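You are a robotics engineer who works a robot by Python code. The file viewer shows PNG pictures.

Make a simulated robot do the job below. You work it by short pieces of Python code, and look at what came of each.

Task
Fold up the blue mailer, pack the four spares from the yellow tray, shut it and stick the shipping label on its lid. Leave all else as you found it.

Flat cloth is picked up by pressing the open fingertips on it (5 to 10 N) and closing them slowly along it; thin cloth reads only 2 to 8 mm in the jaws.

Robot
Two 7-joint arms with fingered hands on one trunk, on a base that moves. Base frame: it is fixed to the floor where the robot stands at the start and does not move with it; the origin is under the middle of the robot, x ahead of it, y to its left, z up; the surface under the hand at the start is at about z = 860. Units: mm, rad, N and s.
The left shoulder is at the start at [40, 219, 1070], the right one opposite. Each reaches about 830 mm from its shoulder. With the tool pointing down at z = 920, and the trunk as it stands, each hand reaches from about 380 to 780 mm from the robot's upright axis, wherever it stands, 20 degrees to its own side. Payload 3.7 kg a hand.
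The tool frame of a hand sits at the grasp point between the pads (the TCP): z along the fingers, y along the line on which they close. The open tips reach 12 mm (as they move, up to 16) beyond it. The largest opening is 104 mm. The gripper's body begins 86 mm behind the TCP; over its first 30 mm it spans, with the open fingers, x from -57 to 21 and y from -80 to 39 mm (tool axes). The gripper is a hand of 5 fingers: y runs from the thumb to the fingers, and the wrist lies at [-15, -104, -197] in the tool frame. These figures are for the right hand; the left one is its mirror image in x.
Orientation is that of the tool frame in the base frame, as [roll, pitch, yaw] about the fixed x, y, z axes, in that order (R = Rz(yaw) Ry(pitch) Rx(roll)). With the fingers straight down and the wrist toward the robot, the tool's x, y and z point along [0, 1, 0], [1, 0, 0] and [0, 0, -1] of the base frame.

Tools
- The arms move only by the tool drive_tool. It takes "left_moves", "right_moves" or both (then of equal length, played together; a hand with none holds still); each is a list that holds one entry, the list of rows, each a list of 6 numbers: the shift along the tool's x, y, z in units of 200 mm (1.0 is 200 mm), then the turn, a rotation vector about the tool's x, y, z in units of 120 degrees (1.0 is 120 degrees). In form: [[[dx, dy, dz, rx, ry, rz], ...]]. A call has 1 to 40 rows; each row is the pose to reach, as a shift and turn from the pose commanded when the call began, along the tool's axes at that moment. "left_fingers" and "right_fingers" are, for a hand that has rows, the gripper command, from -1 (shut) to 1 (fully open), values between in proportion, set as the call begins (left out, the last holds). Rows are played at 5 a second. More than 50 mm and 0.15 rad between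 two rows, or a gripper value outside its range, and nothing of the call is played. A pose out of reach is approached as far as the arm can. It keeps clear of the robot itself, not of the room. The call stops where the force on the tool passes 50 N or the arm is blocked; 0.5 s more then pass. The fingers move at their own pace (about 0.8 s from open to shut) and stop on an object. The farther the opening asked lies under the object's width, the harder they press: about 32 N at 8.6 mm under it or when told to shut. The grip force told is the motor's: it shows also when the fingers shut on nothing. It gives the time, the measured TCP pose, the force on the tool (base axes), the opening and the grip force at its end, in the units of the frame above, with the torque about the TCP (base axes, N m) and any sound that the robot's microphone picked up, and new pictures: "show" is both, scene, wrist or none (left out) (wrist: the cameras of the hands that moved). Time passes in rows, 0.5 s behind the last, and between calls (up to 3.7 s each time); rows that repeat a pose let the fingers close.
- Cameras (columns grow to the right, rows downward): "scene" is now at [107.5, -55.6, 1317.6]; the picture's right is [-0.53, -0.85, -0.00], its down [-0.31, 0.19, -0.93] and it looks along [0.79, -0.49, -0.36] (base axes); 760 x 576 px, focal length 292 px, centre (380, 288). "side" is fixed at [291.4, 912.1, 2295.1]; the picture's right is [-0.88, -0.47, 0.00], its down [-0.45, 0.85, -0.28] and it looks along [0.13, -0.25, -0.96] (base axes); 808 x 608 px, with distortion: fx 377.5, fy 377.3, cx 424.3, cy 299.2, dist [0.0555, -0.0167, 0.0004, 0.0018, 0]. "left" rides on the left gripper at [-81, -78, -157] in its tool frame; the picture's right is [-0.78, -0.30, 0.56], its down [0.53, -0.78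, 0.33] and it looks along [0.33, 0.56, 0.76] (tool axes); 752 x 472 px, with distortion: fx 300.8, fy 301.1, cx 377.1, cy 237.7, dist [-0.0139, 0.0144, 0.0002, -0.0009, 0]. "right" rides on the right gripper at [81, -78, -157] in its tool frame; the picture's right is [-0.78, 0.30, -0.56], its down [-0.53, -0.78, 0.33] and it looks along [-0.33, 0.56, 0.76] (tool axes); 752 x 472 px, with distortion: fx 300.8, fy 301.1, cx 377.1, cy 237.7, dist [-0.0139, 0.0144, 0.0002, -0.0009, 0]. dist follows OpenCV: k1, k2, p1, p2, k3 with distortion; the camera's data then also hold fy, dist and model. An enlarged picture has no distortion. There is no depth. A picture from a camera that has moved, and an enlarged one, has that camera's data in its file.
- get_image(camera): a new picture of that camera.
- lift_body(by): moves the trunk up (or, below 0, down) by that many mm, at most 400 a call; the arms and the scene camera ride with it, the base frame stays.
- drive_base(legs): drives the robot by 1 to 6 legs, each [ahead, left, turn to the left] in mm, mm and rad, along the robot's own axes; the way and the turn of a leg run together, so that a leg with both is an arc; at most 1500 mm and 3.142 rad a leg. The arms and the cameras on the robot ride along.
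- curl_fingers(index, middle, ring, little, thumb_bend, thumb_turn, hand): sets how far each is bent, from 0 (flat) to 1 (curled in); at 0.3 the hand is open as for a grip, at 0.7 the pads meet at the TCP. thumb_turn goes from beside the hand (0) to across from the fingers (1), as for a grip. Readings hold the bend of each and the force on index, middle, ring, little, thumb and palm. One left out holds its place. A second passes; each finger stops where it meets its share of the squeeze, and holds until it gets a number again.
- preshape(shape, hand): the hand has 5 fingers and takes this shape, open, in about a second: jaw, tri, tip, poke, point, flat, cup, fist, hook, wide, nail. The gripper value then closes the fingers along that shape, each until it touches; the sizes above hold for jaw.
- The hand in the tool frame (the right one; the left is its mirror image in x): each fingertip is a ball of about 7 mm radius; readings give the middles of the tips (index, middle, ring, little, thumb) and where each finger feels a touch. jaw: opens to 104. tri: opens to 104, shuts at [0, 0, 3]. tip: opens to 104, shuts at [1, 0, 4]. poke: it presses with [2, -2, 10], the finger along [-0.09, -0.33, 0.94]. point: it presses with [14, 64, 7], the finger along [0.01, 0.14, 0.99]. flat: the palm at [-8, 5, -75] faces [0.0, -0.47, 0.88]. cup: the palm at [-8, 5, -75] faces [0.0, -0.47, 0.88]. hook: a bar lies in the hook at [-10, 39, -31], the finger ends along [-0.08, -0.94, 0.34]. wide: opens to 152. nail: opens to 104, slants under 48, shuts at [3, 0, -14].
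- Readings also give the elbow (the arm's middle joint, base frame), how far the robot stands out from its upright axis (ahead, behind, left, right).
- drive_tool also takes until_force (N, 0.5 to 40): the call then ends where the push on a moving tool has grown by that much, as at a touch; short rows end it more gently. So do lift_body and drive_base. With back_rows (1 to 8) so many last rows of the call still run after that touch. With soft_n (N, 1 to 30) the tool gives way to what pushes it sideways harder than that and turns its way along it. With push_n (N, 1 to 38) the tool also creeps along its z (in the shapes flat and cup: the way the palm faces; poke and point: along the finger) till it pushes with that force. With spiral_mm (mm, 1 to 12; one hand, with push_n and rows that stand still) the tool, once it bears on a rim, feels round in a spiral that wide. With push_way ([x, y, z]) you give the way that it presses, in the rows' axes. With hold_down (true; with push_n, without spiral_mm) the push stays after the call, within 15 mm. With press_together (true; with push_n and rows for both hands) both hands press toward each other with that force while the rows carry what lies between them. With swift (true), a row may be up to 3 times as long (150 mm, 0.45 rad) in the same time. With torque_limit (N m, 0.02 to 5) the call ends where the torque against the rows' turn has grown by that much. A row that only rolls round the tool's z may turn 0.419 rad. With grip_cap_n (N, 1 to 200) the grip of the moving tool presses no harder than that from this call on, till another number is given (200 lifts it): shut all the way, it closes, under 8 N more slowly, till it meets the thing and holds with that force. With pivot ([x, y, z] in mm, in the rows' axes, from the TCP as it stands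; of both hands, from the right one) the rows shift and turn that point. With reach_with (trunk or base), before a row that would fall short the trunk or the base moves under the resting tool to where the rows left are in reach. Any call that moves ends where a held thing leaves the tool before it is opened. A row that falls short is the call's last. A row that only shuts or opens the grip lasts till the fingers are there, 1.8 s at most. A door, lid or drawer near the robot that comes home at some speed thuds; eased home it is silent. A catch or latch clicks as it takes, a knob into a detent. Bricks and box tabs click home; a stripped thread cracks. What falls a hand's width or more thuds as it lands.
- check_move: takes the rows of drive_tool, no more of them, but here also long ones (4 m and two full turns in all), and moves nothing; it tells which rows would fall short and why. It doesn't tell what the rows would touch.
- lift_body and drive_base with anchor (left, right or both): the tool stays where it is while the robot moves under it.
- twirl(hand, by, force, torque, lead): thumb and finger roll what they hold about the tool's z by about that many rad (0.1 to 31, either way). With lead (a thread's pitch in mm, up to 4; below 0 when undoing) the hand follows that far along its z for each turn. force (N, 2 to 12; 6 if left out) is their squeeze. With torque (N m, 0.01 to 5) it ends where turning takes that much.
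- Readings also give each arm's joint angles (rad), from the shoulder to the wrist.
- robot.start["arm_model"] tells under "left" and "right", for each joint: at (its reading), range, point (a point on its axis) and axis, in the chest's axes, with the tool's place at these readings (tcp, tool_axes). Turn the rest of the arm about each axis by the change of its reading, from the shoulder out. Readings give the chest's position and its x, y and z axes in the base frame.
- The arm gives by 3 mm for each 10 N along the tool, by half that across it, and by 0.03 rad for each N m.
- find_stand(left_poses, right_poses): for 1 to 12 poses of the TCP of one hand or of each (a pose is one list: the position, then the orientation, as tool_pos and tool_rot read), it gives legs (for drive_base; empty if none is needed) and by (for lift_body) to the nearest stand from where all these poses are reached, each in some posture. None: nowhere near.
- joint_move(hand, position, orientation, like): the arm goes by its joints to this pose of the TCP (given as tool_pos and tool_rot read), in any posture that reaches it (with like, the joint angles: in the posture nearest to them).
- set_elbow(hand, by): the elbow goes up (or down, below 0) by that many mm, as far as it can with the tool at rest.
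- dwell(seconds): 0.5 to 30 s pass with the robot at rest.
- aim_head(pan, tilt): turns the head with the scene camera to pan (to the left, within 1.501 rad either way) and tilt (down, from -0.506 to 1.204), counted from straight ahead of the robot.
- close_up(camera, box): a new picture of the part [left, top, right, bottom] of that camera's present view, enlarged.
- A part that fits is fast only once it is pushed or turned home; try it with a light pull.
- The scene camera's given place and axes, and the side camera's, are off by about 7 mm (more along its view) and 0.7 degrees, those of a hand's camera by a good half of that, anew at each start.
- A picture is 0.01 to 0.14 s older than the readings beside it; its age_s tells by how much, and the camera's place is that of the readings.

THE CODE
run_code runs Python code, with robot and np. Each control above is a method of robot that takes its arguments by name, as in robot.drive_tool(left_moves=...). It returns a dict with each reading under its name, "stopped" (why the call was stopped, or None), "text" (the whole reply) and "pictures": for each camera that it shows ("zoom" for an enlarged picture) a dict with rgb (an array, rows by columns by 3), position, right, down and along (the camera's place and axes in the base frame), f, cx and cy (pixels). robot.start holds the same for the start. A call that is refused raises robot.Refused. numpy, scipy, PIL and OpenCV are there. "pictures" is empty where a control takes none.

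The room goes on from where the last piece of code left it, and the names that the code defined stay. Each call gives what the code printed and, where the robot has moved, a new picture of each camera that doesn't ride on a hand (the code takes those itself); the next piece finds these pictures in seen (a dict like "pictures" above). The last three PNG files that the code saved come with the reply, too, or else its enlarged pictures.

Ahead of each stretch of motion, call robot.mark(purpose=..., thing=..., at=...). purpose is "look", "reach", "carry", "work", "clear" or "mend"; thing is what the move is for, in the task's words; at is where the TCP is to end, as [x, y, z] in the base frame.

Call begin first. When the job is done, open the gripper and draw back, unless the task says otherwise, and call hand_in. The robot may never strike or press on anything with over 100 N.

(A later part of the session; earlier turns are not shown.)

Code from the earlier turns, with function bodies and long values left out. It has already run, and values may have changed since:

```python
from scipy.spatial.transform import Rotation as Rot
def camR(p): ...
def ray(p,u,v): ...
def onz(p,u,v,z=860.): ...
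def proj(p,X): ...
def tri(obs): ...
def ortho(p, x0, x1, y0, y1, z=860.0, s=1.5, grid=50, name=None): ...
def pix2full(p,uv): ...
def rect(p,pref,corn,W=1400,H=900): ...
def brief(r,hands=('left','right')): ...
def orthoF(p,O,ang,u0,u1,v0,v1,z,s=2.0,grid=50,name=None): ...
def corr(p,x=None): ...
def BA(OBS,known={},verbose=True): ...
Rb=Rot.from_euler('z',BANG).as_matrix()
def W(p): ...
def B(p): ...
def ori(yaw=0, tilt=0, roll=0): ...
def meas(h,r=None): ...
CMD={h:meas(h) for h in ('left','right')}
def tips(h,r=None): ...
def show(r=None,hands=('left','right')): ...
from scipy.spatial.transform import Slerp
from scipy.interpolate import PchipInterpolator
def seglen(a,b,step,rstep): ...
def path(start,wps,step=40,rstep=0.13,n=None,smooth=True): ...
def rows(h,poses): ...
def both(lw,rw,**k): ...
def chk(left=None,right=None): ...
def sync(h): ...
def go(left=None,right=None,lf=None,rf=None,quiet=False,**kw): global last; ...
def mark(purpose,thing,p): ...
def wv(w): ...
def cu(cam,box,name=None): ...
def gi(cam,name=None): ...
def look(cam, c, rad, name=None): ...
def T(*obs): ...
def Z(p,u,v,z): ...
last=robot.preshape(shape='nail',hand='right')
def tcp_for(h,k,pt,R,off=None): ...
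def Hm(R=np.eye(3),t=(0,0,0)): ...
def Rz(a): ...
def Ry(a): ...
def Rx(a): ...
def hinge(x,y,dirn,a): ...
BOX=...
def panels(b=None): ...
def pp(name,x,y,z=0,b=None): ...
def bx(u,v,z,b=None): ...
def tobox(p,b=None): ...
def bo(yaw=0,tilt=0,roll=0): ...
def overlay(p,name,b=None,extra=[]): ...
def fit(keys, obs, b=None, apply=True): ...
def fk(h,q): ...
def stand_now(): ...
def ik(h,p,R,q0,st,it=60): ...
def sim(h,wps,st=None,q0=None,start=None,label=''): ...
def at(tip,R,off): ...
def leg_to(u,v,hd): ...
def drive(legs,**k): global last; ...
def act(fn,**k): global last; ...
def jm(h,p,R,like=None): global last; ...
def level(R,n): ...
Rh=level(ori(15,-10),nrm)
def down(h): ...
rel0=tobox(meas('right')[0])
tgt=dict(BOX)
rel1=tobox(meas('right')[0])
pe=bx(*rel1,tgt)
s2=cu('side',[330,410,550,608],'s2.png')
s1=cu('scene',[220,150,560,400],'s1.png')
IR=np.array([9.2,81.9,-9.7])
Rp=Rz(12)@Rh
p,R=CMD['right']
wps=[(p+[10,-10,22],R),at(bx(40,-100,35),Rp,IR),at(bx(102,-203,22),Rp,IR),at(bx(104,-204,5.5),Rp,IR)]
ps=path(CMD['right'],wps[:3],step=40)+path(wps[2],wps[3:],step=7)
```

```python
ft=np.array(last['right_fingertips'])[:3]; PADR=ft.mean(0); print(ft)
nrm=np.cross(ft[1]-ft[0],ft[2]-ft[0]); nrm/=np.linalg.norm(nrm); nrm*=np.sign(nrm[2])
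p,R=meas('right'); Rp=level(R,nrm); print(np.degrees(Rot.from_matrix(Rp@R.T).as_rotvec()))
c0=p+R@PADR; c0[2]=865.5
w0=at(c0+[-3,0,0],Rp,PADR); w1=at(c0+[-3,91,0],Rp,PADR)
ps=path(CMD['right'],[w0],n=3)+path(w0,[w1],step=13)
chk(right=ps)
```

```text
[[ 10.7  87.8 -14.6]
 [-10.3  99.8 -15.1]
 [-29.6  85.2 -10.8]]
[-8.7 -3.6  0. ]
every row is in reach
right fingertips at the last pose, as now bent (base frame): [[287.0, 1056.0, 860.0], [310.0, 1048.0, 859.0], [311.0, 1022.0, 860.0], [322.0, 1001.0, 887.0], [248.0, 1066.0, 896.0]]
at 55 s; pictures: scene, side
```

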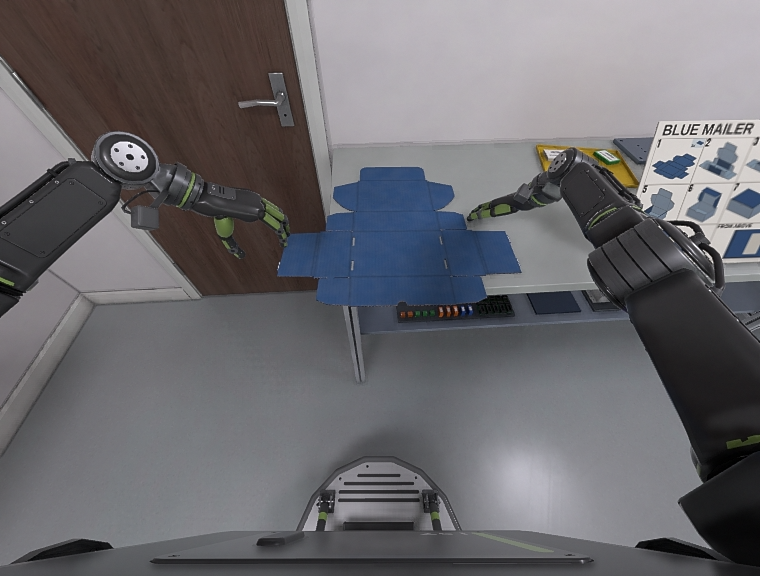

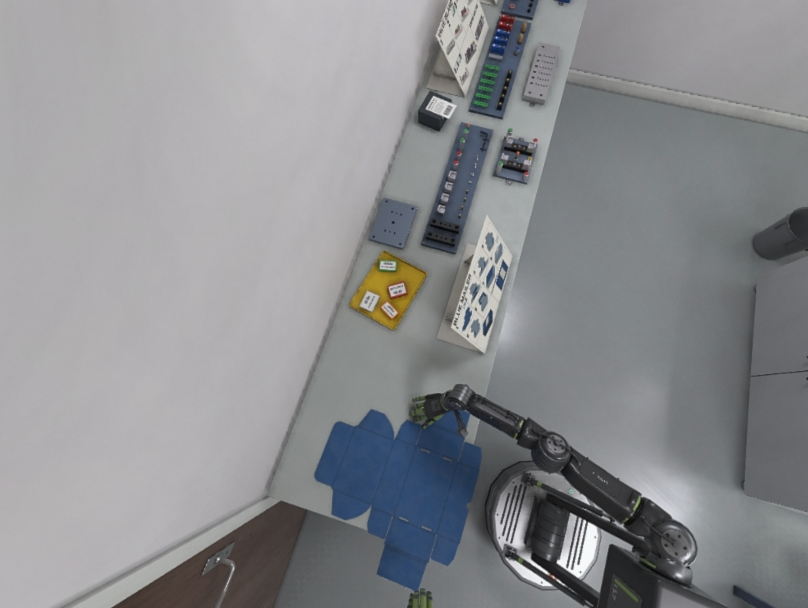

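```python
import re,ast
def cmd_tips(h,row):
    t=robot.check_move(**{h+'_moves':[[row]]})['text']
    m=re.search(h+r' fingertips at the last pose[^\[]*(\[\[.*?\]\])',t)
    return np.array([B(x) for x in ast.literal_eval(m.group(1))]) if m else t
t0=cmd_tips('right',[0]*6); print(t0-tips('right'))
print(cmd_tips('right',[5,0,0,0,0,0]))
print(cmd_tips('left',[0]*6)-tips('left'))
print(CMD['right'][0]-meas('right')[0],CMD['left'][0]-meas('left')[0])
```

```text
[[-0.5  2.9 -3.6]
 [-1.   2.6 -4.3]
 [-0.5  1.8 -3.9]
 [-1.1  2.5 -3.5]
 [ 0.2  2.5 -3.2]]
[[-465.9  803.   952. ]
 [-446.2  789.7  948. ]
 [-451.3  765.2  945. ]
 [-443.5  739.1  968. ]
 [-500.1  815.3  991. ]]
[[ 2.7  3.  -1.7]
 [ 2.5  1.3 -0.6]
 [ 3.3  2.7 -1.6]
 [ 2.7  1.7 -2.2]
 [ 2.6  2.3 -1. ]]
[-1.4  0.5  1.4] [ 3.1  2.9 -3.4]
at 55 s; pictures: scene, side
```

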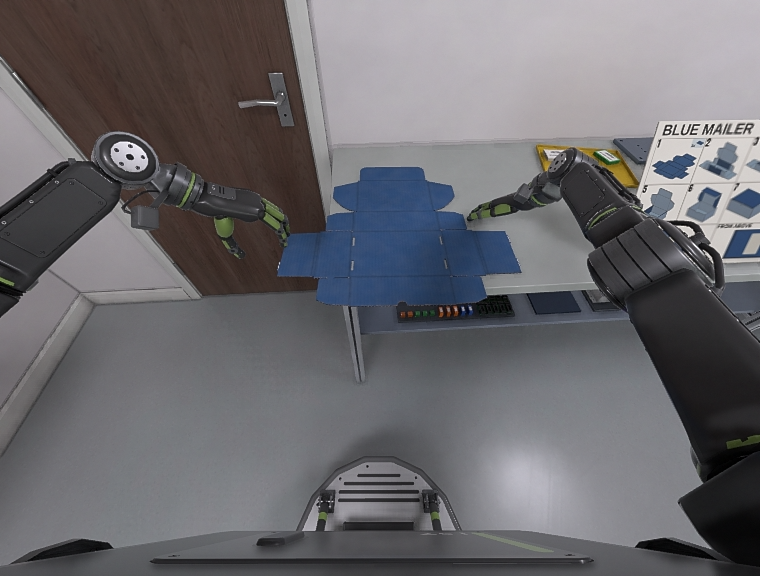

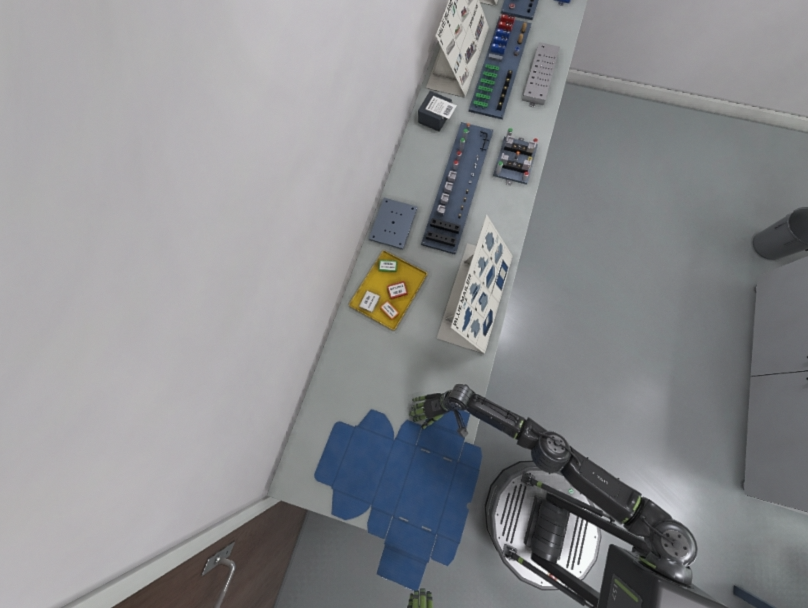

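```python
def sync(h):
    t0=cmd_tips(h,[0]*6); tx=cmd_tips(h,[5,0,0,0,0,0]); ty=cmd_tips(h,[0,5,0,0,0,0])
    x=(tx-t0).mean(0)/1000; y=(ty-t0).mean(0)/1000
    R=Rot.from_matrix(np.stack([x,y,np.cross(x,y)],1)).as_matrix()
    CMD[h]=((t0-np.array(last[h+'_fingertips'])@R.T).mean(0),R)
def go(left=None,right=None,lf=None,rf=None,quiet=False,**kw):
    global last
    if left: kw['left_moves']=rows('left',left)
    if right: kw['right_moves']=rows('right',right)
    if lf is not None: kw['left_fingers']=lf
    if rf is not None: kw['right_fingers']=rf
    last=robot.drive_tool(**kw)
    hs=[h for h,ps in (('left',left),('right',right)) if ps]
    for h in hs: sync(h)
    if not quiet or last['stopped']: show(hands=hs)
    return last
sync('left'); sync('right'); print(CMD['right'][0],meas('right')[0])
mark('carry','blue mailer',w1[0])
ps=path(CMD['right'],[w0],n=3)+path(w0,[w1],step=13)
go(right=ps,push_n=2,push_way=down('right'))
print([tobox(t) for t in tips('right')])
s2=cu('side',[330,410,550,608],'s2.png')
s1=cu('scene',[220,150,560,400],'s1.png')
```

```text
[ -84.2 -133.2  867.6] [ -83.4 -135.7  870.1]
t 57.4 stopped: None chest z 1206.7 []
  right p [-85.5 -48.8 867. ] err [ 1.5 -3.5  3.3] 1.1 F [ 0.8 -3.   6.5] w 38.6 elbow [-431.9 -148.4 1094.4] ff [0.0, 6.3, 0.0, 0.1, 0.0, 0.1]
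     q [1.143, 0.438, -1.072, 0.915, 1.075, -1.077, -0.171]
  TEXT: right joints allow a turn about the tool's z of: [1.571, -0.349]
[array([ 110.5, -108.7,    8.7]), array([ 126.6, -132.3,    1.3]), array([ 123.3, -151. ,    5.4]), array([ 128.1, -174.1,   31.1]), array([ 66.9, -96.6,  37.4])]
at 57 s; pictures: scene, side, s2.png, s1.png
```

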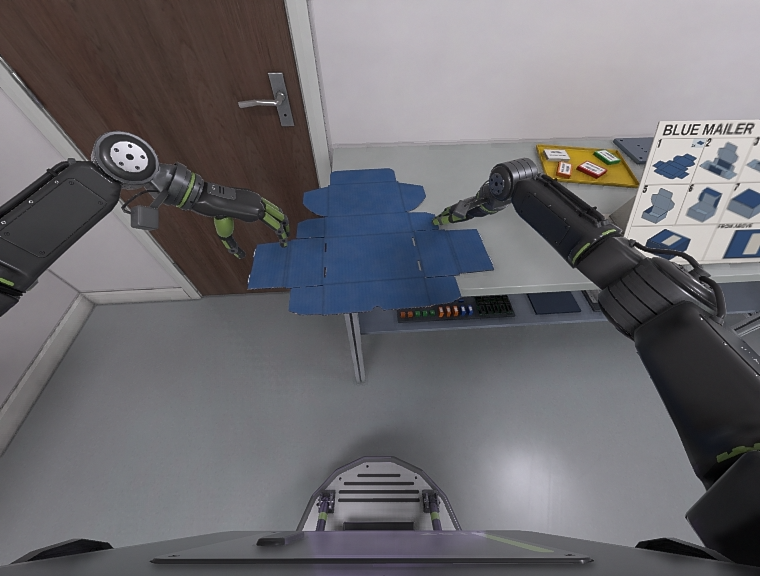

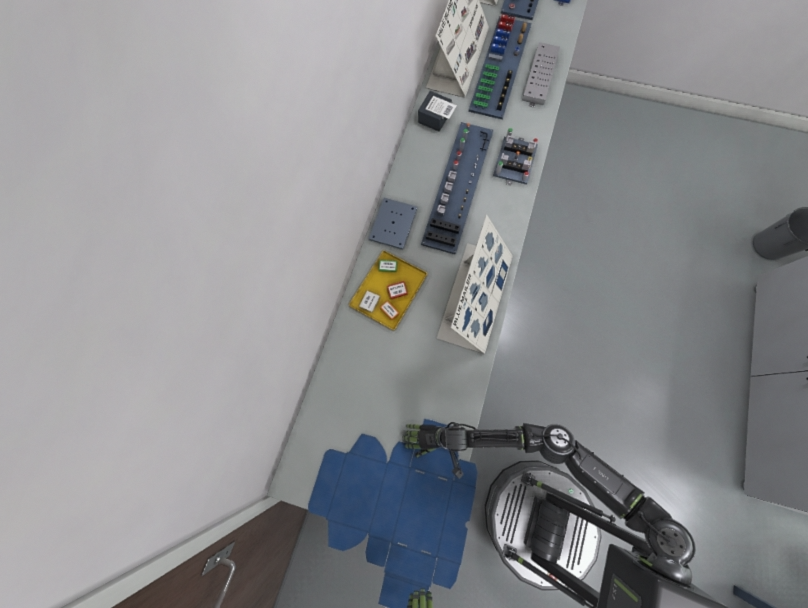

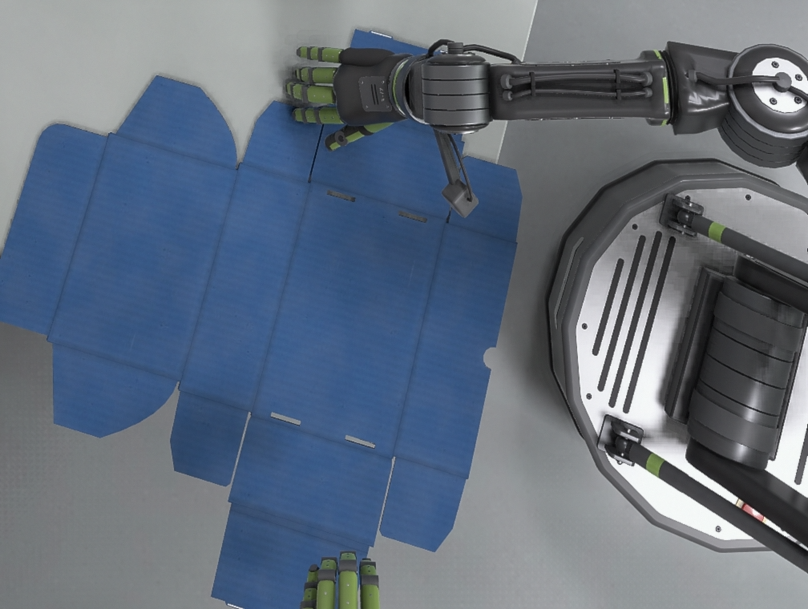

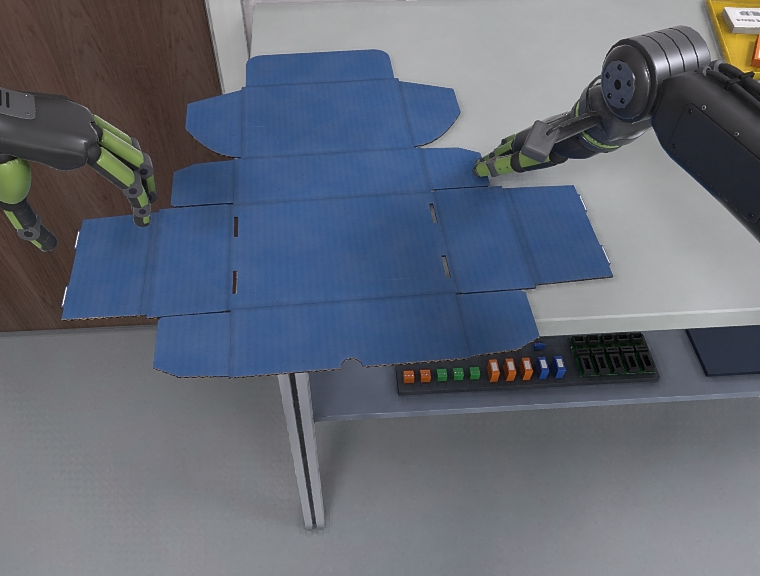

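```python
o_side=[(s2,355,29,'r2R',78.3,70.4),(s2,158,75,'dR',71,117.5),(s2,517,170,'eFR',71.5,-61.5),(s2,341,196,'base',40.3,-111.6),(s2,413,215,'base',-40.3,-111.6),(s2,286,419,'base',40.3,111.6),(s2,360,442,'base',-40.3,111.6)]
o_sc=[(s1,574,185,'r2R',78.3,70.4),(s1,613,277,'r2R',78.3,-70.4),(s1,454,89,'dR',71,117.5),(s1,236,227,'base',40.3,111.6),(s1,235,282,'base',-40.3,111.6),(s1,434,213,'base',40.3,-111.6),(s1,446,267,'base',-40.3,-111.6)]
fit(['u','v','th'],o_side,apply=False); fit(['u','v','th'],o_sc,apply=False); fit(['u','v','th'],o_side+o_sc)
for n,o in dict(LinF=[(s2,212,596),(s1,85,221)],dustL=[(s2,55,422),(s1,187,103)],BearL=[(s2,174,470),(s1,174,171)],FearL=[(s2,437,552),(s1,153,367)],FwL=[(s2,469,479),(s1,228,377)],slot=[(s2,286,419),(s1,236,227)],RinF=[(s2,355,29),(s1,574,185)]).items():
    X,e=T(*o); print(n,tobox(X),e)
print('table edge in box frame', tobox((-232,297,860)),tobox((50,297,860)),tobox((-232,-100,860)))
```

```text
{'u': -122.2, 'v': 187.8, 'th': 1.8} res mm [1.2 1.4 0.8 0.9 1.4 0.5 0.7]
{'u': -121.2, 'v': 188.7, 'th': 1.6} res mm [0.7 0.4 1.2 0.3 0.3 0.7 0.2]
{'u': -121.8, 'v': 188.2, 'th': 1.7} res mm [1.1 1.6 1.2 0.5 1.8 0.5 0.5 0.9 0.8 1.  0.8 1.1 0.8 0.5]
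LinF [ 68.9 283.3  -1.4] [0.5, 0.5]
dustL [273.3 178.4   2.3] [1.2, 1.2]
BearL [139.4 186.7   2.5] [0.5, 0.5]
FearL [-141.2  185.2    6.3] [0.9, 0.9]
FwL [-157.7  114.9    3.9] [1.2, 1.2]
slot [ 39.9 111.8   1.1] [0.3, 0.3]
RinF [  71.6 -284.4   -0.3] [0.3, 0.3]
table edge in box frame [-106.8  112.1   -2.8] [175.1 103.5  -2.8] [-118.8 -284.7   -2.8]
at 57 s; pictures: none, as the robot has not moved
```

```python
mark('reach','blue mailer back wall',bx(145,200,-60))
act('curl_fingers',index=0,middle=1,ring=1,little=1,hand='left'); print(last['left_fingertips'],last['left_bend'])
FT=np.array(last['left_fingertips'][0])
a=look('scene',meas('left')[0]+[0,0,40],130,'a.png')
b=look('left',tips('left')[0],100,'b.png')
```

```text
[[-10.7, 91.8, -19.8], [10.1, -9.2, -18.9], [24.5, -10.5, -21.2], [35.3, -6.6, -17.0], [0.1, -41.3, 3.0]] [0.03, 0.81, 0.8, 0.76, 0.49, 0.99]
at 59 s; pictures: scene, side, a.png, b.png
```

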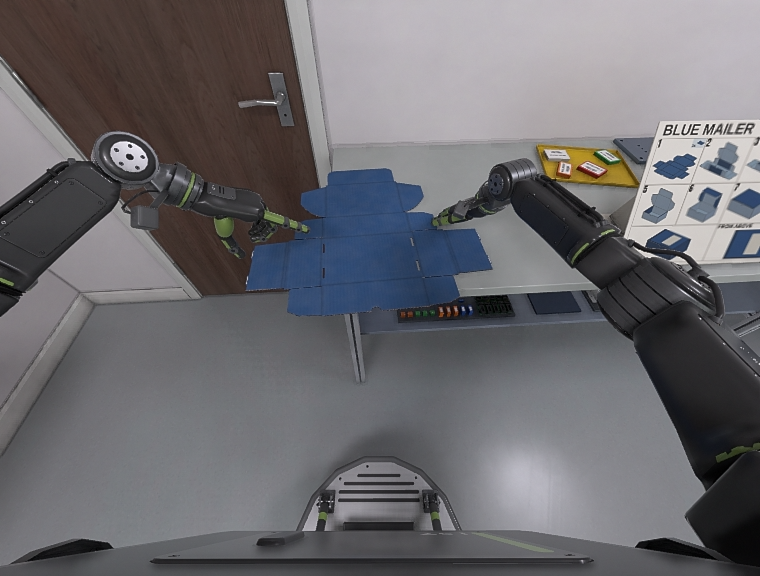

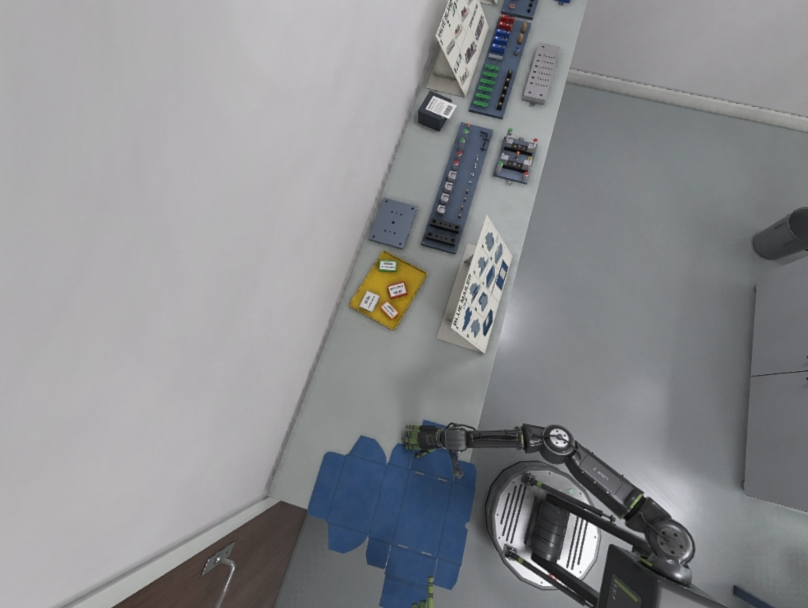

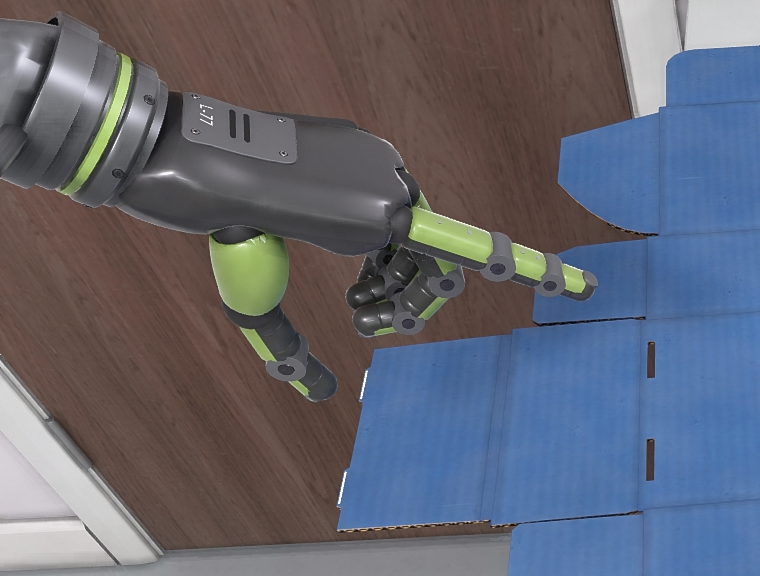

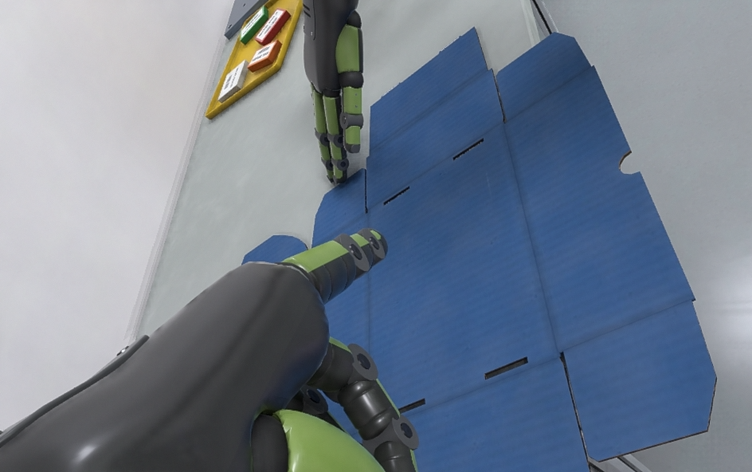

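```python
def ontool(p,u,v,h,x):
    o,d=ray(corr(p),u,v); pt,R=meas(h); o=R.T@(B(o)-pt); d=R.T@(Rb.T@d); return o+d*(x-o[0])/d[0]
for n,(u,v,x) in dict(iMCP=(402,222,-12),iPIP=(498,269,-18),iDIP=(549,286,-18),iTip=(581,285,-11),mPIP=(446,285,2),mDIP=(408,324,2),mTip=(366,322,10),tIP=(286,369,-9),tTip=(322,385,0),tMCP=(250,315,0),tBase=(248,262,0),tRoot=(243,228,0),knuck=(395,150,20),dors=(190,100,15),flange=(120,125,-15),fl_lo=(75,195,0),fl_hi=(125,55,30)).items():
    print(n,ontool(a,u,v,'left',x))
pt,R=meas('left')
for n,o in dict(iPIP=[(a,498,269),(b,358,254)],iDIP=[(a,549,286),(b,376,243)],mPIP=[(a,446,285),(b,366,361)],mDIP=[(a,408,324),(b,407,430)]).items():
    X,e=T(*o); print(n,R.T@(X-pt),e)
```

```text
iMCP [-12.  28. -80.]
iPIP [-18.   57.  -47.6]
iDIP [-18.   74.8 -30.5]
iTip [-11.   88.  -19.8]
mPIP [  2.   29.5 -31. ]
mDIP [  2.    5.3 -15.3]
mTip [ 10.  -13.4 -16.7]
tIP [ -9.  -50.4 -19.1]
tTip [  0.  -44.3   4. ]
tMCP [  0.  -52.7 -46.3]
tBase [  0.  -40.  -72.8]
tRoot [  0.  -33.6 -89.2]
knuck [ 20.   33.1 -92.5]
dors [  15.   -27.8 -139.2]
flange [ -15.   -44.8 -153.3]
fl_lo [   0.   -80.8 -122.5]
fl_hi [  30.   -44.1 -154.5]
iPIP [-16.2  57.  -47.1] [0.7, 0.7]
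iDIP [-16.2  75.1 -30.4] [1.2, 1.2]
mPIP [  3.1  29.6 -30.9] [0.7, 0.7]
mDIP [  4.1   5.6 -15.2] [1.4, 1.4]
at 59 s; pictures: none, as the robot has not moved
```

```python
def chain(pts,step=8):
    out=[]
    for a_,b_ in zip(pts,pts[1:]):
        a_=np.array(a_,float);b_=np.array(b_,float); n=int(np.ceil(np.linalg.norm(a_[:3]-b_[:3])/step))+1
        out+=[a_+(b_-a_)*t for t in np.linspace(0,1,n)]
    return out
def two_link(mcp,tip,l1,l2,sgn):
    a_=np.array(mcp[1:3],float);b_=np.array(tip[1:3],float); d=b_-a_; D=np.linalg.norm(d); e=d/D
    if D>=l1+l2: m=a_+e*l1*D/(l1+l2)
    else:
        x=(l1*l1-l2*l2+D*D)/(2*D); m=a_+e*x+sgn*np.array([e[1],-e[0]])*np.sqrt(max(0,l1*l1-x*x))
    return [(mcp[0]+tip[0])/2,m[0],m[1]]
def handmodel(h,ft=None):
    # spheres in the tool frame; built for the right hand, mirrored for the left
    ft=np.array(ft if ft is not None else last[h+'_fingertips'],float).copy(); sg=1 if h=='right' else -1; ft[:,0]*=sg
    G={}
    for n,t,m,l1,l2 in zip(['index','middle','ring','little'],ft,[(10,28,-80),(-11,30,-82),(-30,28,-82),(-47,20,-82)],[44,49,46,38],[42,45,43,36]):
        pip=two_link(m,t,l1,l2,1); dip=(np.array(pip)+t)/2; d=t-np.array(pip); d/=np.linalg.norm(d)
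        bend=1-np.linalg.norm(t-m)/(l1+l2); dip=dip+np.array([0,d[2],-d[1]])*np.clip(bend*35,0,8)
        G[n]=chain([(*m,11),(*pip,9),(*dip,8),(*t,7)])
    t=ft[4]
    if t[0]>25: G['thumb']=chain([(15,-25,-105,17),(30,5,-85,15),(38,35,-62,9),(*t,7)])
    else:
        mc=(0,np.interp(t[1],[-60,-41,-8],[-57,-53,-42]),-46); ip=(0,np.interp(t[1],[-60,-41,-8],[-60,-51,-27]),np.interp(t[1],[-60,-8],[-21,-14]))
        G['thumb']=chain([(0,-36,-88,18),(0,(mc[1]-36)/2,-68,17),(*mc,11),(*ip,9),(*t,7)])
    G['palm']=sum([chain([(x,15,-90,19),(x*0.6-6,-45,-128,24)]) for x in (2,-18,-38)],[])
    G['flange']=chain([(-15,-62,-142,36),(-15,-85,-172,38),(-15,-104,-197,50)],15)
    G['camera']=chain([(86,-86,-168,24),(86,-86,-169,24)])+chain([(70,-84,-166,9),(15,-75,-160,9)])
    for k in G: G[k]=np.array(G[k]); G[k][:,0]*=sg
    return G
from matplotlib.path import Path as MPath
def poly_dist(X,M,poly):
    L=(X-M[:3,3])@M[:3,:3]; Pq=np.array(poly,float); A=Pq;Bq=np.roll(Pq,-1,0); E=Bq-A
    t=np.clip(((L[:,None,:2]-A)*E).sum(2)/(E*E).sum(1),0,1); d2=np.linalg.norm(L[:,None,:2]-(A+t[...,None]*E),axis=2).min(1)
    d2[MPath(Pq).contains_points(L[:,:2])]=0
    return np.hypot(d2,L[:,2])-1.4
def clear(h,pose,b=None,G=None,thr=4,table=True):
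    G=G or handmodel(h); out=[]; Pn=panels(b)
    for k,S in G.items():
        X=pose[0]+S[:,:3]@pose[1].T
        for n,(M,poly) in Pn.items():
            d=(poly_dist(X,M,poly)-S[:,3]).min()
            if d<thr: out.append('%s-%s %.0f'%(k,n,d))
        if table:
            dd=np.stack([np.maximum(0,np.maximum(-232-X[:,0],X[:,0]-397)),np.maximum(0,X[:,1]-297),np.maximum(0,np.maximum(X[:,2]-860,830-X[:,2]))],1)
            d=(np.linalg.norm(dd,axis=1)-S[:,3]).min()
            if d<thr: out.append('%s-TABLE %.0f'%(k,d))
    return out
def handgap(pl,pr,Gl=None,Gr=None):
    Gl=Gl or handmodel('left');Gr=Gr or handmodel('right'); best=(1e9,)
    for a_,A in Gl.items():
        XA=pl[0]+A[:,:3]@pl[1].T
        for b_,Bq in Gr.items():
            XB=pr[0]+Bq[:,:3]@pr[1].T; d=(np.linalg.norm(XA[:,None]-XB,axis=2)-A[:,3:4]-Bq[:,3]).min()
            if d<best[0]: best=(round(float(d)),a_,b_)
    return best
def with_(**k):
    b=dict(BOX); b.update(k); return b
def backpose(be,v,tilt,yaw=-88,r=66):
    s,c=np.sin(np.radians(be)),np.cos(np.radians(be))
    return at(bx(77.5+r*c+8.6*s,v,-1.4+r*s-8.6*c),bo(yaw,tilt),FT)
ARC=[(0,117,35),(10,116,35),(22,106,35),(45,104,35),(70,104,32),(85,104,22),(98,104,12),(110,104,8)]
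ft=np.array(last['right_fingertips'])[:3]; PADR=ft.mean(0); print(ft)
HOLD=at(bx(-5,10,7),bo(10,-4,-4),PADR); print('pad heights',(HOLD[1]@(ft-PADR).T)[2])
for be,v,t in ARC:
    ps=backpose(be,v,t); print(be,clear('left',ps,with_(back=be)),clear('right',HOLD,with_(back=be+5)),handgap(ps,HOLD))
e=bx(-425,115,0); ST=(e[0],e[1],BOX['th']-12,1120); print(ST)
pre=at(bx(130,255,70),bo(-85,22),FT)
sim('left',[pre,at(bx(143.5,215,-22),bo(-88,35),FT)]+[backpose(*x) for x in ARC[::2]+ARC[-1:]],st=ST,start=pre)
sim('right',[HOLD],st=ST,start=HOLD)
```

```text
Traceback (most recent call last):
  File "code43", line 32, in <module>
    from matplotlib.path import Path as MPath
ModuleNotFoundError: No module named 'matplotlib'
at 59 s; pictures: none, as the robot has not moved
```

```python
def poly_dist(X,M,poly):
    L=(X-M[:3,3])@M[:3,:3]; Pq=np.array(poly,float); A=Pq;Bq=np.roll(Pq,-1,0); E=Bq-A
    D=L[:,None,:2]-A
    t=np.clip((D*E).sum(2)/(E*E).sum(1),0,1); d2=np.linalg.norm(D-t[...,None]*E,axis=2).min(1)
    cr=E[:,0]*D[...,1]-E[:,1]*D[...,0]
    d2[(cr>=0).all(1)|(cr<=0).all(1)]=0
    return np.hypot(d2,L[:,2])-1.4
def clear(h,pose,b=None,G=None,thr=4,table=True):
    G=G or handmodel(h); out=[]; Pn=panels(b)
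    for k,S in G.items():
        X=pose[0]+S[:,:3]@pose[1].T
        for n,(M,poly) in Pn.items():
            d=(poly_dist(X,M,poly)-S[:,3]).min()
            if d<thr: out.append('%s-%s %.0f'%(k,n,d))
        if table:
            dd=np.stack([np.maximum(0,np.maximum(-232-X[:,0],X[:,0]-397)),np.maximum(0,X[:,1]-297),np.maximum(0,np.maximum(X[:,2]-860,830-X[:,2]))],1)
            d=(np.linalg.norm(dd,axis=1)-S[:,3]).min()
            if d<thr: out.append('%s-TABLE %.0f'%(k,d))
    return out
def handgap(pl,pr,Gl=None,Gr=None):
    Gl=Gl or handmodel('left');Gr=Gr or handmodel('right'); best=(1e9,)
    for a_,A in Gl.items():
        XA=pl[0]+A[:,:3]@pl[1].T
        for b_,Bq in Gr.items():
            XB=pr[0]+Bq[:,:3]@pr[1].T; d=(np.linalg.norm(XA[:,None]-XB,axis=2)-A[:,3:4]-Bq[:,3]).min()
            if d<best[0]: best=(round(float(d)),a_,b_)
    return best
def with_(**k):
    b=dict(BOX); b.update(k); return b
def backpose(be,v,tilt,yaw=-88,r=66):
    s,c=np.sin(np.radians(be)),np.cos(np.radians(be))
    return at(bx(77.5+r*c+8.6*s,v,-1.4+r*s-8.6*c),bo(yaw,tilt),FT)
ARC=[(0,117,35),(10,116,35),(22,106,35),(45,104,35),(70,104,32),(85,104,22),(98,104,12),(110,104,8)]
ft=np.array(last['right_fingertips'])[:3]; PADR=ft.mean(0); print(ft)
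HOLD=at(bx(-5,10,7),bo(10,-4,-4),PADR); print('pad heights',(HOLD[1]@(ft-PADR).T)[2])
for be,v,t in ARC:
    ps=backpose(be,v,t); print(be,clear('left',ps,with_(back=be)),clear('right',HOLD,with_(back=be+5)),handgap(ps,HOLD))
e=bx(-425,115,0); ST=(e[0],e[1],BOX['th']-12,1120); print(ST)
pre=at(bx(130,255,70),bo(-85,22),FT)
sim('left',[pre,at(bx(143.5,215,-22),bo(-88,35),FT)]+[backpose(*x) for x in ARC[::2]+ARC[-1:]],st=ST,start=pre)
sim('right',[HOLD],st=ST,start=HOLD)
```

```text
[[ 13.2  94.7 -22.7]
 [-13.3 101.6 -14.7]
 [-30.   85.  -12.3]]
pad heights [ 4.4 -2.2 -2.2]
0 ['index-back 0', 'index-eBL -11'] ['middle-base -2', 'middle-TABLE 1', 'ring-base -2', 'ring-TABLE 1'] (160, 'index', 'index')
10 ['index-back 0', 'index-eBL -11'] ['middle-base -2', 'middle-TABLE 1', 'ring-base -2', 'ring-TABLE 1'] (159, 'index', 'index')
22 ['index-back -1', 'index-eBL -11'] ['middle-base -2', 'middle-TABLE 1', 'ring-base -2', 'ring-TABLE 1'] (152, 'index', 'index')
45 ['index-back -2', 'index-eBL -10'] ['middle-base -2', 'middle-TABLE 1', 'ring-base -2', 'ring-TABLE 1'] (143, 'index', 'index')
70 ['index-back -1', 'index-eBL -7'] ['middle-base -2', 'middle-TABLE 1', 'ring-base -2', 'ring-TABLE 1'] (129, 'index', 'index')
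85 ['index-back -1', 'index-eBL -3', 'index-dL 3'] ['middle-base -2', 'middle-TABLE 1', 'ring-base -2', 'ring-TABLE 1'] (119, 'index', 'index')
98 ['index-back 0', 'index-eBL 0', 'index-dL 2'] ['middle-base -2', 'middle-TABLE 1', 'ring-base -2', 'ring-TABLE 1'] (109, 'index', 'index')
110 ['index-back 0', 'index-eBL 2'] ['middle-base -2', 'middle-TABLE 1', 'ring-base -2', 'ring-TABLE 1'] (99, 'index', 'index')
(np.float64(-550.1390906785363), np.float64(290.2565485539264), -10.261334565804901, 1120)
 left [  1.9 525.4 880.1] q [0.86, 1.07, -0.79, 1.25, 2.22, -1.29, -1.37] margin 0.64 j5 worst 0 elbow [-293.   743.9 1023.2] wrist [  -3.2  696.7 1023.8]
 left [ 21.6 471.9 771.9] q [0.78, 0.74, -0.77, 0.77, 2.33, -1.38, -1.78] margin 0.54 j5 worst 0 elbow [-257.9  668.4  957.2] wrist [ 23.5 671.  873.7]
 left [ 24.6 373.9 783.9] q [0.78, 0.66, -0.81, 0.98, 2.27, -1.16, -1.62] margin 0.60 j5 worst 0 elbow [-251.   647.   946.3] wrist [ 26.6 573.1 885.6]
 left [ 23.3 362.9 809.3] q [0.8, 0.69, -0.82, 1.08, 2.25, -1.12, -1.54] margin 0.61 j5 worst 0 elbow [-250.2  653.9  953.3] wrist [ 25.3 562.1 911. ]
 left [-10.6 363.4 855. ] q [0.8, 0.85, -0.85, 1.4, 2.21, -1.01, -1.32] margin 0.65 j5 worst 0 elbow [-267.4  694.6  975. ] wrist [ -8.2 557.  967. ]
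 left [-43.1 380.7 889.5] q [1.05, 0.97, -1.04, 1.67, 1.9, -1.06, -0.85] margin 0.85 j4 worst 0 elbow [-257.3  717.1 1033. ] wrist [ -37.5  524.5 1060.8]
 left [-57.1 382.7 894. ] q [1.09, 0.98, -1.08, 1.74, 1.84, -1.09, -0.75] margin 0.78 j4 worst 0 elbow [-257.1  720.2 1041.5] wrist [ -50.6  514.3 1074.8]
 right [-221.8  187.9  859.1] q [0.95, 0.49, -1.22, 2.37, 0.6, -1.82, 1.11] margin 0.14 j4 worst 0 elbow [-339.6 -103.6  959. ] wrist [-310.   168.9 1063.8]
at 59 s; pictures: none, as the robot has not moved
```

```python
def predrive(pose,ST):
    st=stand_now(); Rr=Rz(st[2]-ST[2])
    return (np.array([st[0],st[1],st[3]])+Rr@(pose[0]-np.array([ST[0],ST[1],ST[3]])), Rr@pose[1])
def lift(by,**k):
    global last
    last=robot.lift_body(by=float(by),**k)
    for h in ('left','right'): sync(h)
    print('stand',np.round(stand_now(),1))
e=bx(-435,115,0); ST=(e[0],e[1],BOX['th']-12,1130)
pl=predrive(pre,ST); pr=predrive((HOLD[0]+[0,0,45],HOLD[1]),ST); print(pl[0],pr[0])
p,R=CMD['right']
l,rr=both([pl],[(p+[-15,-5,45],R),pr])
chk(l,rr)
mark('reach','blue mailer floor',HOLD[0])
go(l,rr)
drive([leg_to(*ST[:3])])
lift(ST[3]-stand_now()[3]); show()
print([tobox(t) for t in tips('left')],[tobox(t) for t in tips('right')],last['left_fingertips'],last['right_fingertips'])
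```

```text
[-195.7  504.2  956.8] [-380.4  143.9  980.8]
every row is in reach
left fingertips at the last pose, as now bent (base frame): [[30.0, 1429.0, 1010.0], [9.0, 1522.0, 971.0], [22.0, 1531.0, 972.0], [34.0, 1531.0, 971.0], [-9.0, 1537.0, 939.0]]
right fingertips at the last pose, as now bent (base frame): [[-24.0, 1174.0, 996.0], [-5.0, 1154.0, 990.0], [-11.0, 1130.0, 989.0], [-7.0, 1106.0, 1014.0], [-70.0, 1181.0, 1021.0]]
Traceback (most recent call last):
  File "code45", line 16, in <module>
    go(l,rr)
    ~~^^^^^^
  File "code39", line 13, in go
    last=robot.drive_tool(**kw)
Refused: row 8 steps farther than a row can; nothing moved
at 59 s; pictures: scene, side
```

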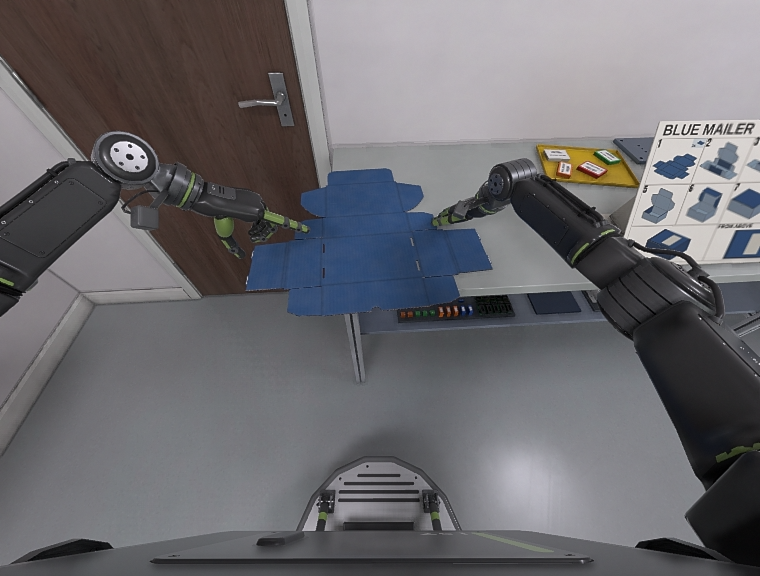

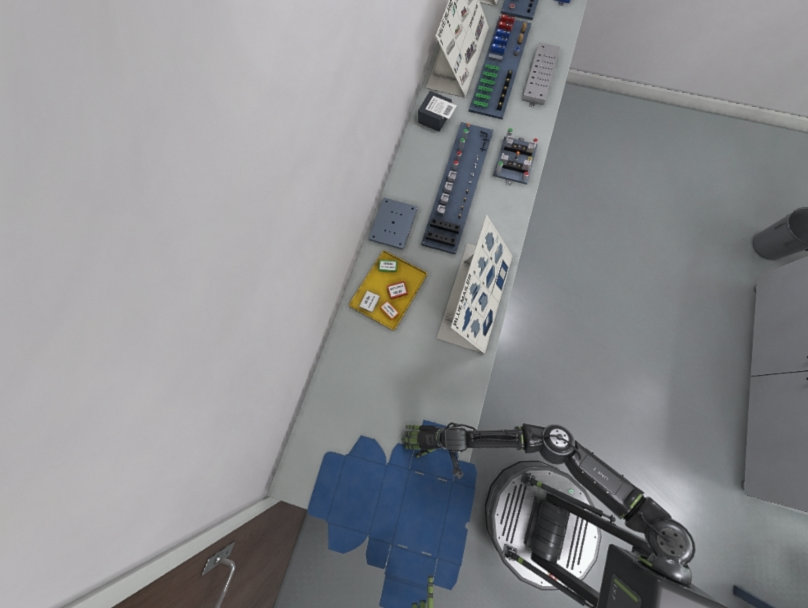

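```python
def path(start,wps,step=40,rstep=0.13,n=None,smooth=True):
    pts=[start]+[(np.array(p,float),R) for p,R in wps]
    s=np.r_[0,np.cumsum([seglen(a,b,step,rstep) for a,b in zip(pts,pts[1:])])]
    Pp=np.array([p for p,R in pts]); t=np.linspace(0,s[-1],400)
    fp=PchipInterpolator(s,Pp) if (smooth and len(pts)>2) else (lambda t:np.stack([np.interp(t,s,Pp[:,i]) for i in range(3)],1))
    fr=Slerp(s,Rot.from_matrix([R for p,R in pts])); t=np.clip(t,0,s[-1])
    pos=fp(t); Rs=fr(t)
    ds=np.maximum(np.linalg.norm(np.diff(pos,axis=0),axis=1)/step,(Rs[:-1].inv()*Rs[1:]).magnitude()/rstep)+1e-9
    S=np.r_[0,np.cumsum(ds)]; N=n or max(1,int(np.ceil(S[-1]-1e-3)))
    tt=np.clip(np.interp(np.linspace(0,S[-1],N+1)[1:],S,t),0,s[-1])
    pos=fp(tt); Rm=fr(tt).as_matrix()
    return [(pos[i],Rm[i]) for i in range(N)]
p,R=CMD['right']
l,rr=both([pl],[(p+[-15,-5,45],R),pr])
go(l,rr)
drive([leg_to(*ST[:3])])
lift(ST[3]-stand_now()[3]); show()
print([tobox(t) for t in tips('left')],[tobox(t) for t in tips('right')],last['left_fingertips'],last['right_fingertips'])
```

```text
t 62.0 stopped: None chest z 1208.0 []
  left p [-195.4  505.2  956.2] err [ 0.4  1.1 -0.8] 0.3 F [-0.3  0.1  0.1] w 125.5 elbow [-516.3  681.9 1108.8] ff [0.0, 0.0, 0.0, 0.0, 0.0, 0.1]
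     q [0.848, 1.049, -0.777, 1.215, 2.211, -1.3, -1.393]
  right p [-380.7  145.2  979.8] err [-0.2  1.5 -1. ] 0.2 F [-0.4 -0.2 -0.4] w 38.0 elbow [-446.6 -159.3 1090.3] ff [0.1, 0.0, 0.0, 0.0, 0.1, 0.1]
     q [1.122, 0.485, -1.248, 2.379, 0.754, -1.833, 1.204]
  TEXT: left joints allow a turn about the tool's z of: [1.745, -1.047] | right joints allow a turn about the tool's z of: [1.571, -4.189]
stand [-550.4  287.1  -10.1 1208.2]
t 64.2 stopped: None chest z 1208.2 []
  left p [  4.7 526.  956.1] err [ 0.8  0.6 -0.2] 0.2 F [-0.6 -0.1 -0.5] w 125.5 elbow [-294.1  738.2 1104.6] ff [0.0, 0.0, 0.0, 0.1, 0.0, 0.0]
     q [0.848, 1.049, -0.777, 1.216, 2.211, -1.299, -1.393]
  right p [-219.1  188.8  979.7] err [0.5 1.7 0.8] 0.1 F [-1.2  0.3 -0.1] w 38.0 elbow [-318.3 -112.1 1090.5] ff [0.1, 0.0, 0.0, 0.1, 0.0, 0.1]
     q [1.122, 0.483, -1.25, 2.381, 0.752, -1.833, 1.206]
stand [-550.5  287.   -10.1 1128.6]
t 65.7 stopped: None chest z 1128.6 []
  left p [  3.8 524.6 878.9] err [-0.1 -0.8  0.8] 0.2 F [-0.4  0.1  0.1] w 125.5 elbow [-296.9  735.1 1027.4] ff [0.1, 0.0, 0.0, 0.0, 0.1, 0.0]
     q [0.85, 1.047, -0.777, 1.215, 2.21, -1.299, -1.391]
  right p [-220.2  187.9  901. ] err [-0.6  0.8  0.5] 0.1 F [-0.8  0.5 -0.4] w 38.0 elbow [-320.3 -111.5 1009.2] ff [0.0, 0.1, 0.1, 0.1, 0.0, 0.0]
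     q [1.122, 0.483, -1.25, 2.377, 0.752, -1.831, 1.204]
[array([130.9, 252.8,  75.1]), array([143.1, 361.1,  66.5]), array([156.9, 367.5,  70.6]), array([168.9, 369.7,  74.9]), array([132.6, 369.4,  -2.3])] [array([-6.3, 33.4, 53.7]), array([ 2.8,  9.8, 46.4]), array([ -8.9, -11.5,  47. ]), array([-13.5, -36.3,  72.2]), array([-47.2,  56.5,  78.5])] [[-12.0, 95.3, -24.9], [9.9, -6.8, -57.2], [24.2, -10.0, -62.9], [36.4, -9.4, -67.3], [0.1, -41.3, 3.0]] [[13.2, 94.7, -22.7], [-11.1, 100.2, -14.1], [-30.0, 85.0, -12.3], [-55.4, 74.7, -35.2], [41.2, 56.7, -47.1]]
at 66 s; pictures: scene, side
```

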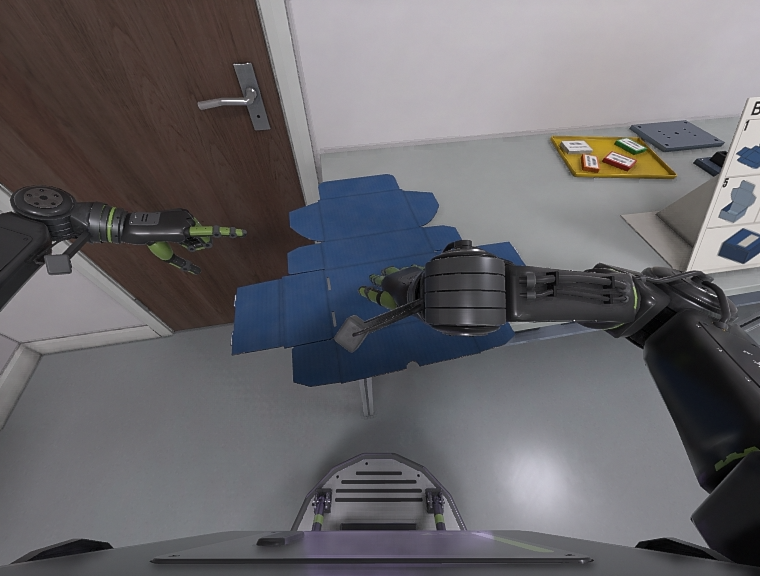

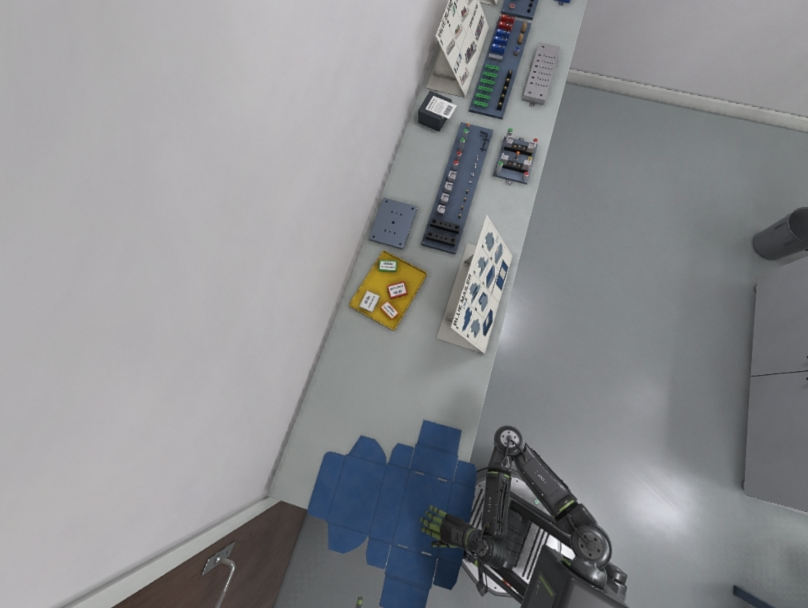

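```python
FT=np.array(last['left_fingertips'][0])
ft=np.array(last['right_fingertips'])[:3]; PADR=ft.mean(0)
HOLD=at(bx(-5,10,12),bo(10,-4,-6),PADR)
lp=at(bx(143.5,205,-25),bo(-88,34),FT)
l,rr=both([at(bx(140,235,20),bo(-87,29),FT),lp],[HOLD],step=25)
for ps in l[::2]: print(clear('left',ps))
go(l,rr)
mark('work','blue mailer floor',HOLD[0]-[0,0,5])
go(right=[CMD['right']]*6,push_n=9,push_way=down('right'),hold_down=True)
print([tobox(t) for t in tips('left')][0],[tobox(t) for t in tips('right')][:3])
a=look('left',bx(140,140,0),110,'a.png'); overlay(a,'a.png',extra=[tips('left')[0],(-20,297,860),(20,297,860),(60,297,860),(20,297,835)])
```

```text
[]
[]
[]
t 68.1 stopped: None chest z 1128.6 []
  left p [ 24.2 466.7 763.3] err [ 1.   3.7 -0.5] 0.3 F [0.6 0.3 0.2] w 125.5 elbow [-255.9  649.   959.5] ff [0.1, 0.1, 0.0, 0.0, 0.1, 0.1]
     q [0.789, 0.679, -0.721, 0.688, 2.248, -1.41, -1.81]
  right p [-221.9  188.1  864.6] err [-0.6  1.   0.9] 0.5 F [-0.7 -0.7  0.6] w 38.0 elbow [-325.3 -107.4  993.8] ff [0.0, 0.0, 0.1, 0.0, 0.0, 0.0]
     q [1.065, 0.485, -1.342, 2.351, 0.632, -1.799, 1.196]
  TEXT: left joints allow a turn about the tool's z of: [0.175, -1.047] | right joints allow a turn about the tool's z of: [1.396, -4.363]
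t 69.8 stopped: None chest z 1128.6 []
  right p [-220.1  188.2  855.9] err [1.1 0.4 3.3] 1.3 F [0.4 0.4 6. ] w 38.0 elbow [-330.9 -108.7  988.4] ff [0.0, 2.7, 4.2, 0.0, 0.1, 0.0]
     q [1.044, 0.492, -1.374, 2.351, 0.565, -1.775, 1.199]
  TEXT: right joints allow a turn about the tool's z of: [1.571, -4.363]
[144.4 208.2 -25.7] [array([-6.4, 33.9,  9.7]), array([4.7, 9.8, 5.1]), array([ -7.8, -12.2,   5.1])]
at 70 s; pictures: scene, side, a.png
```

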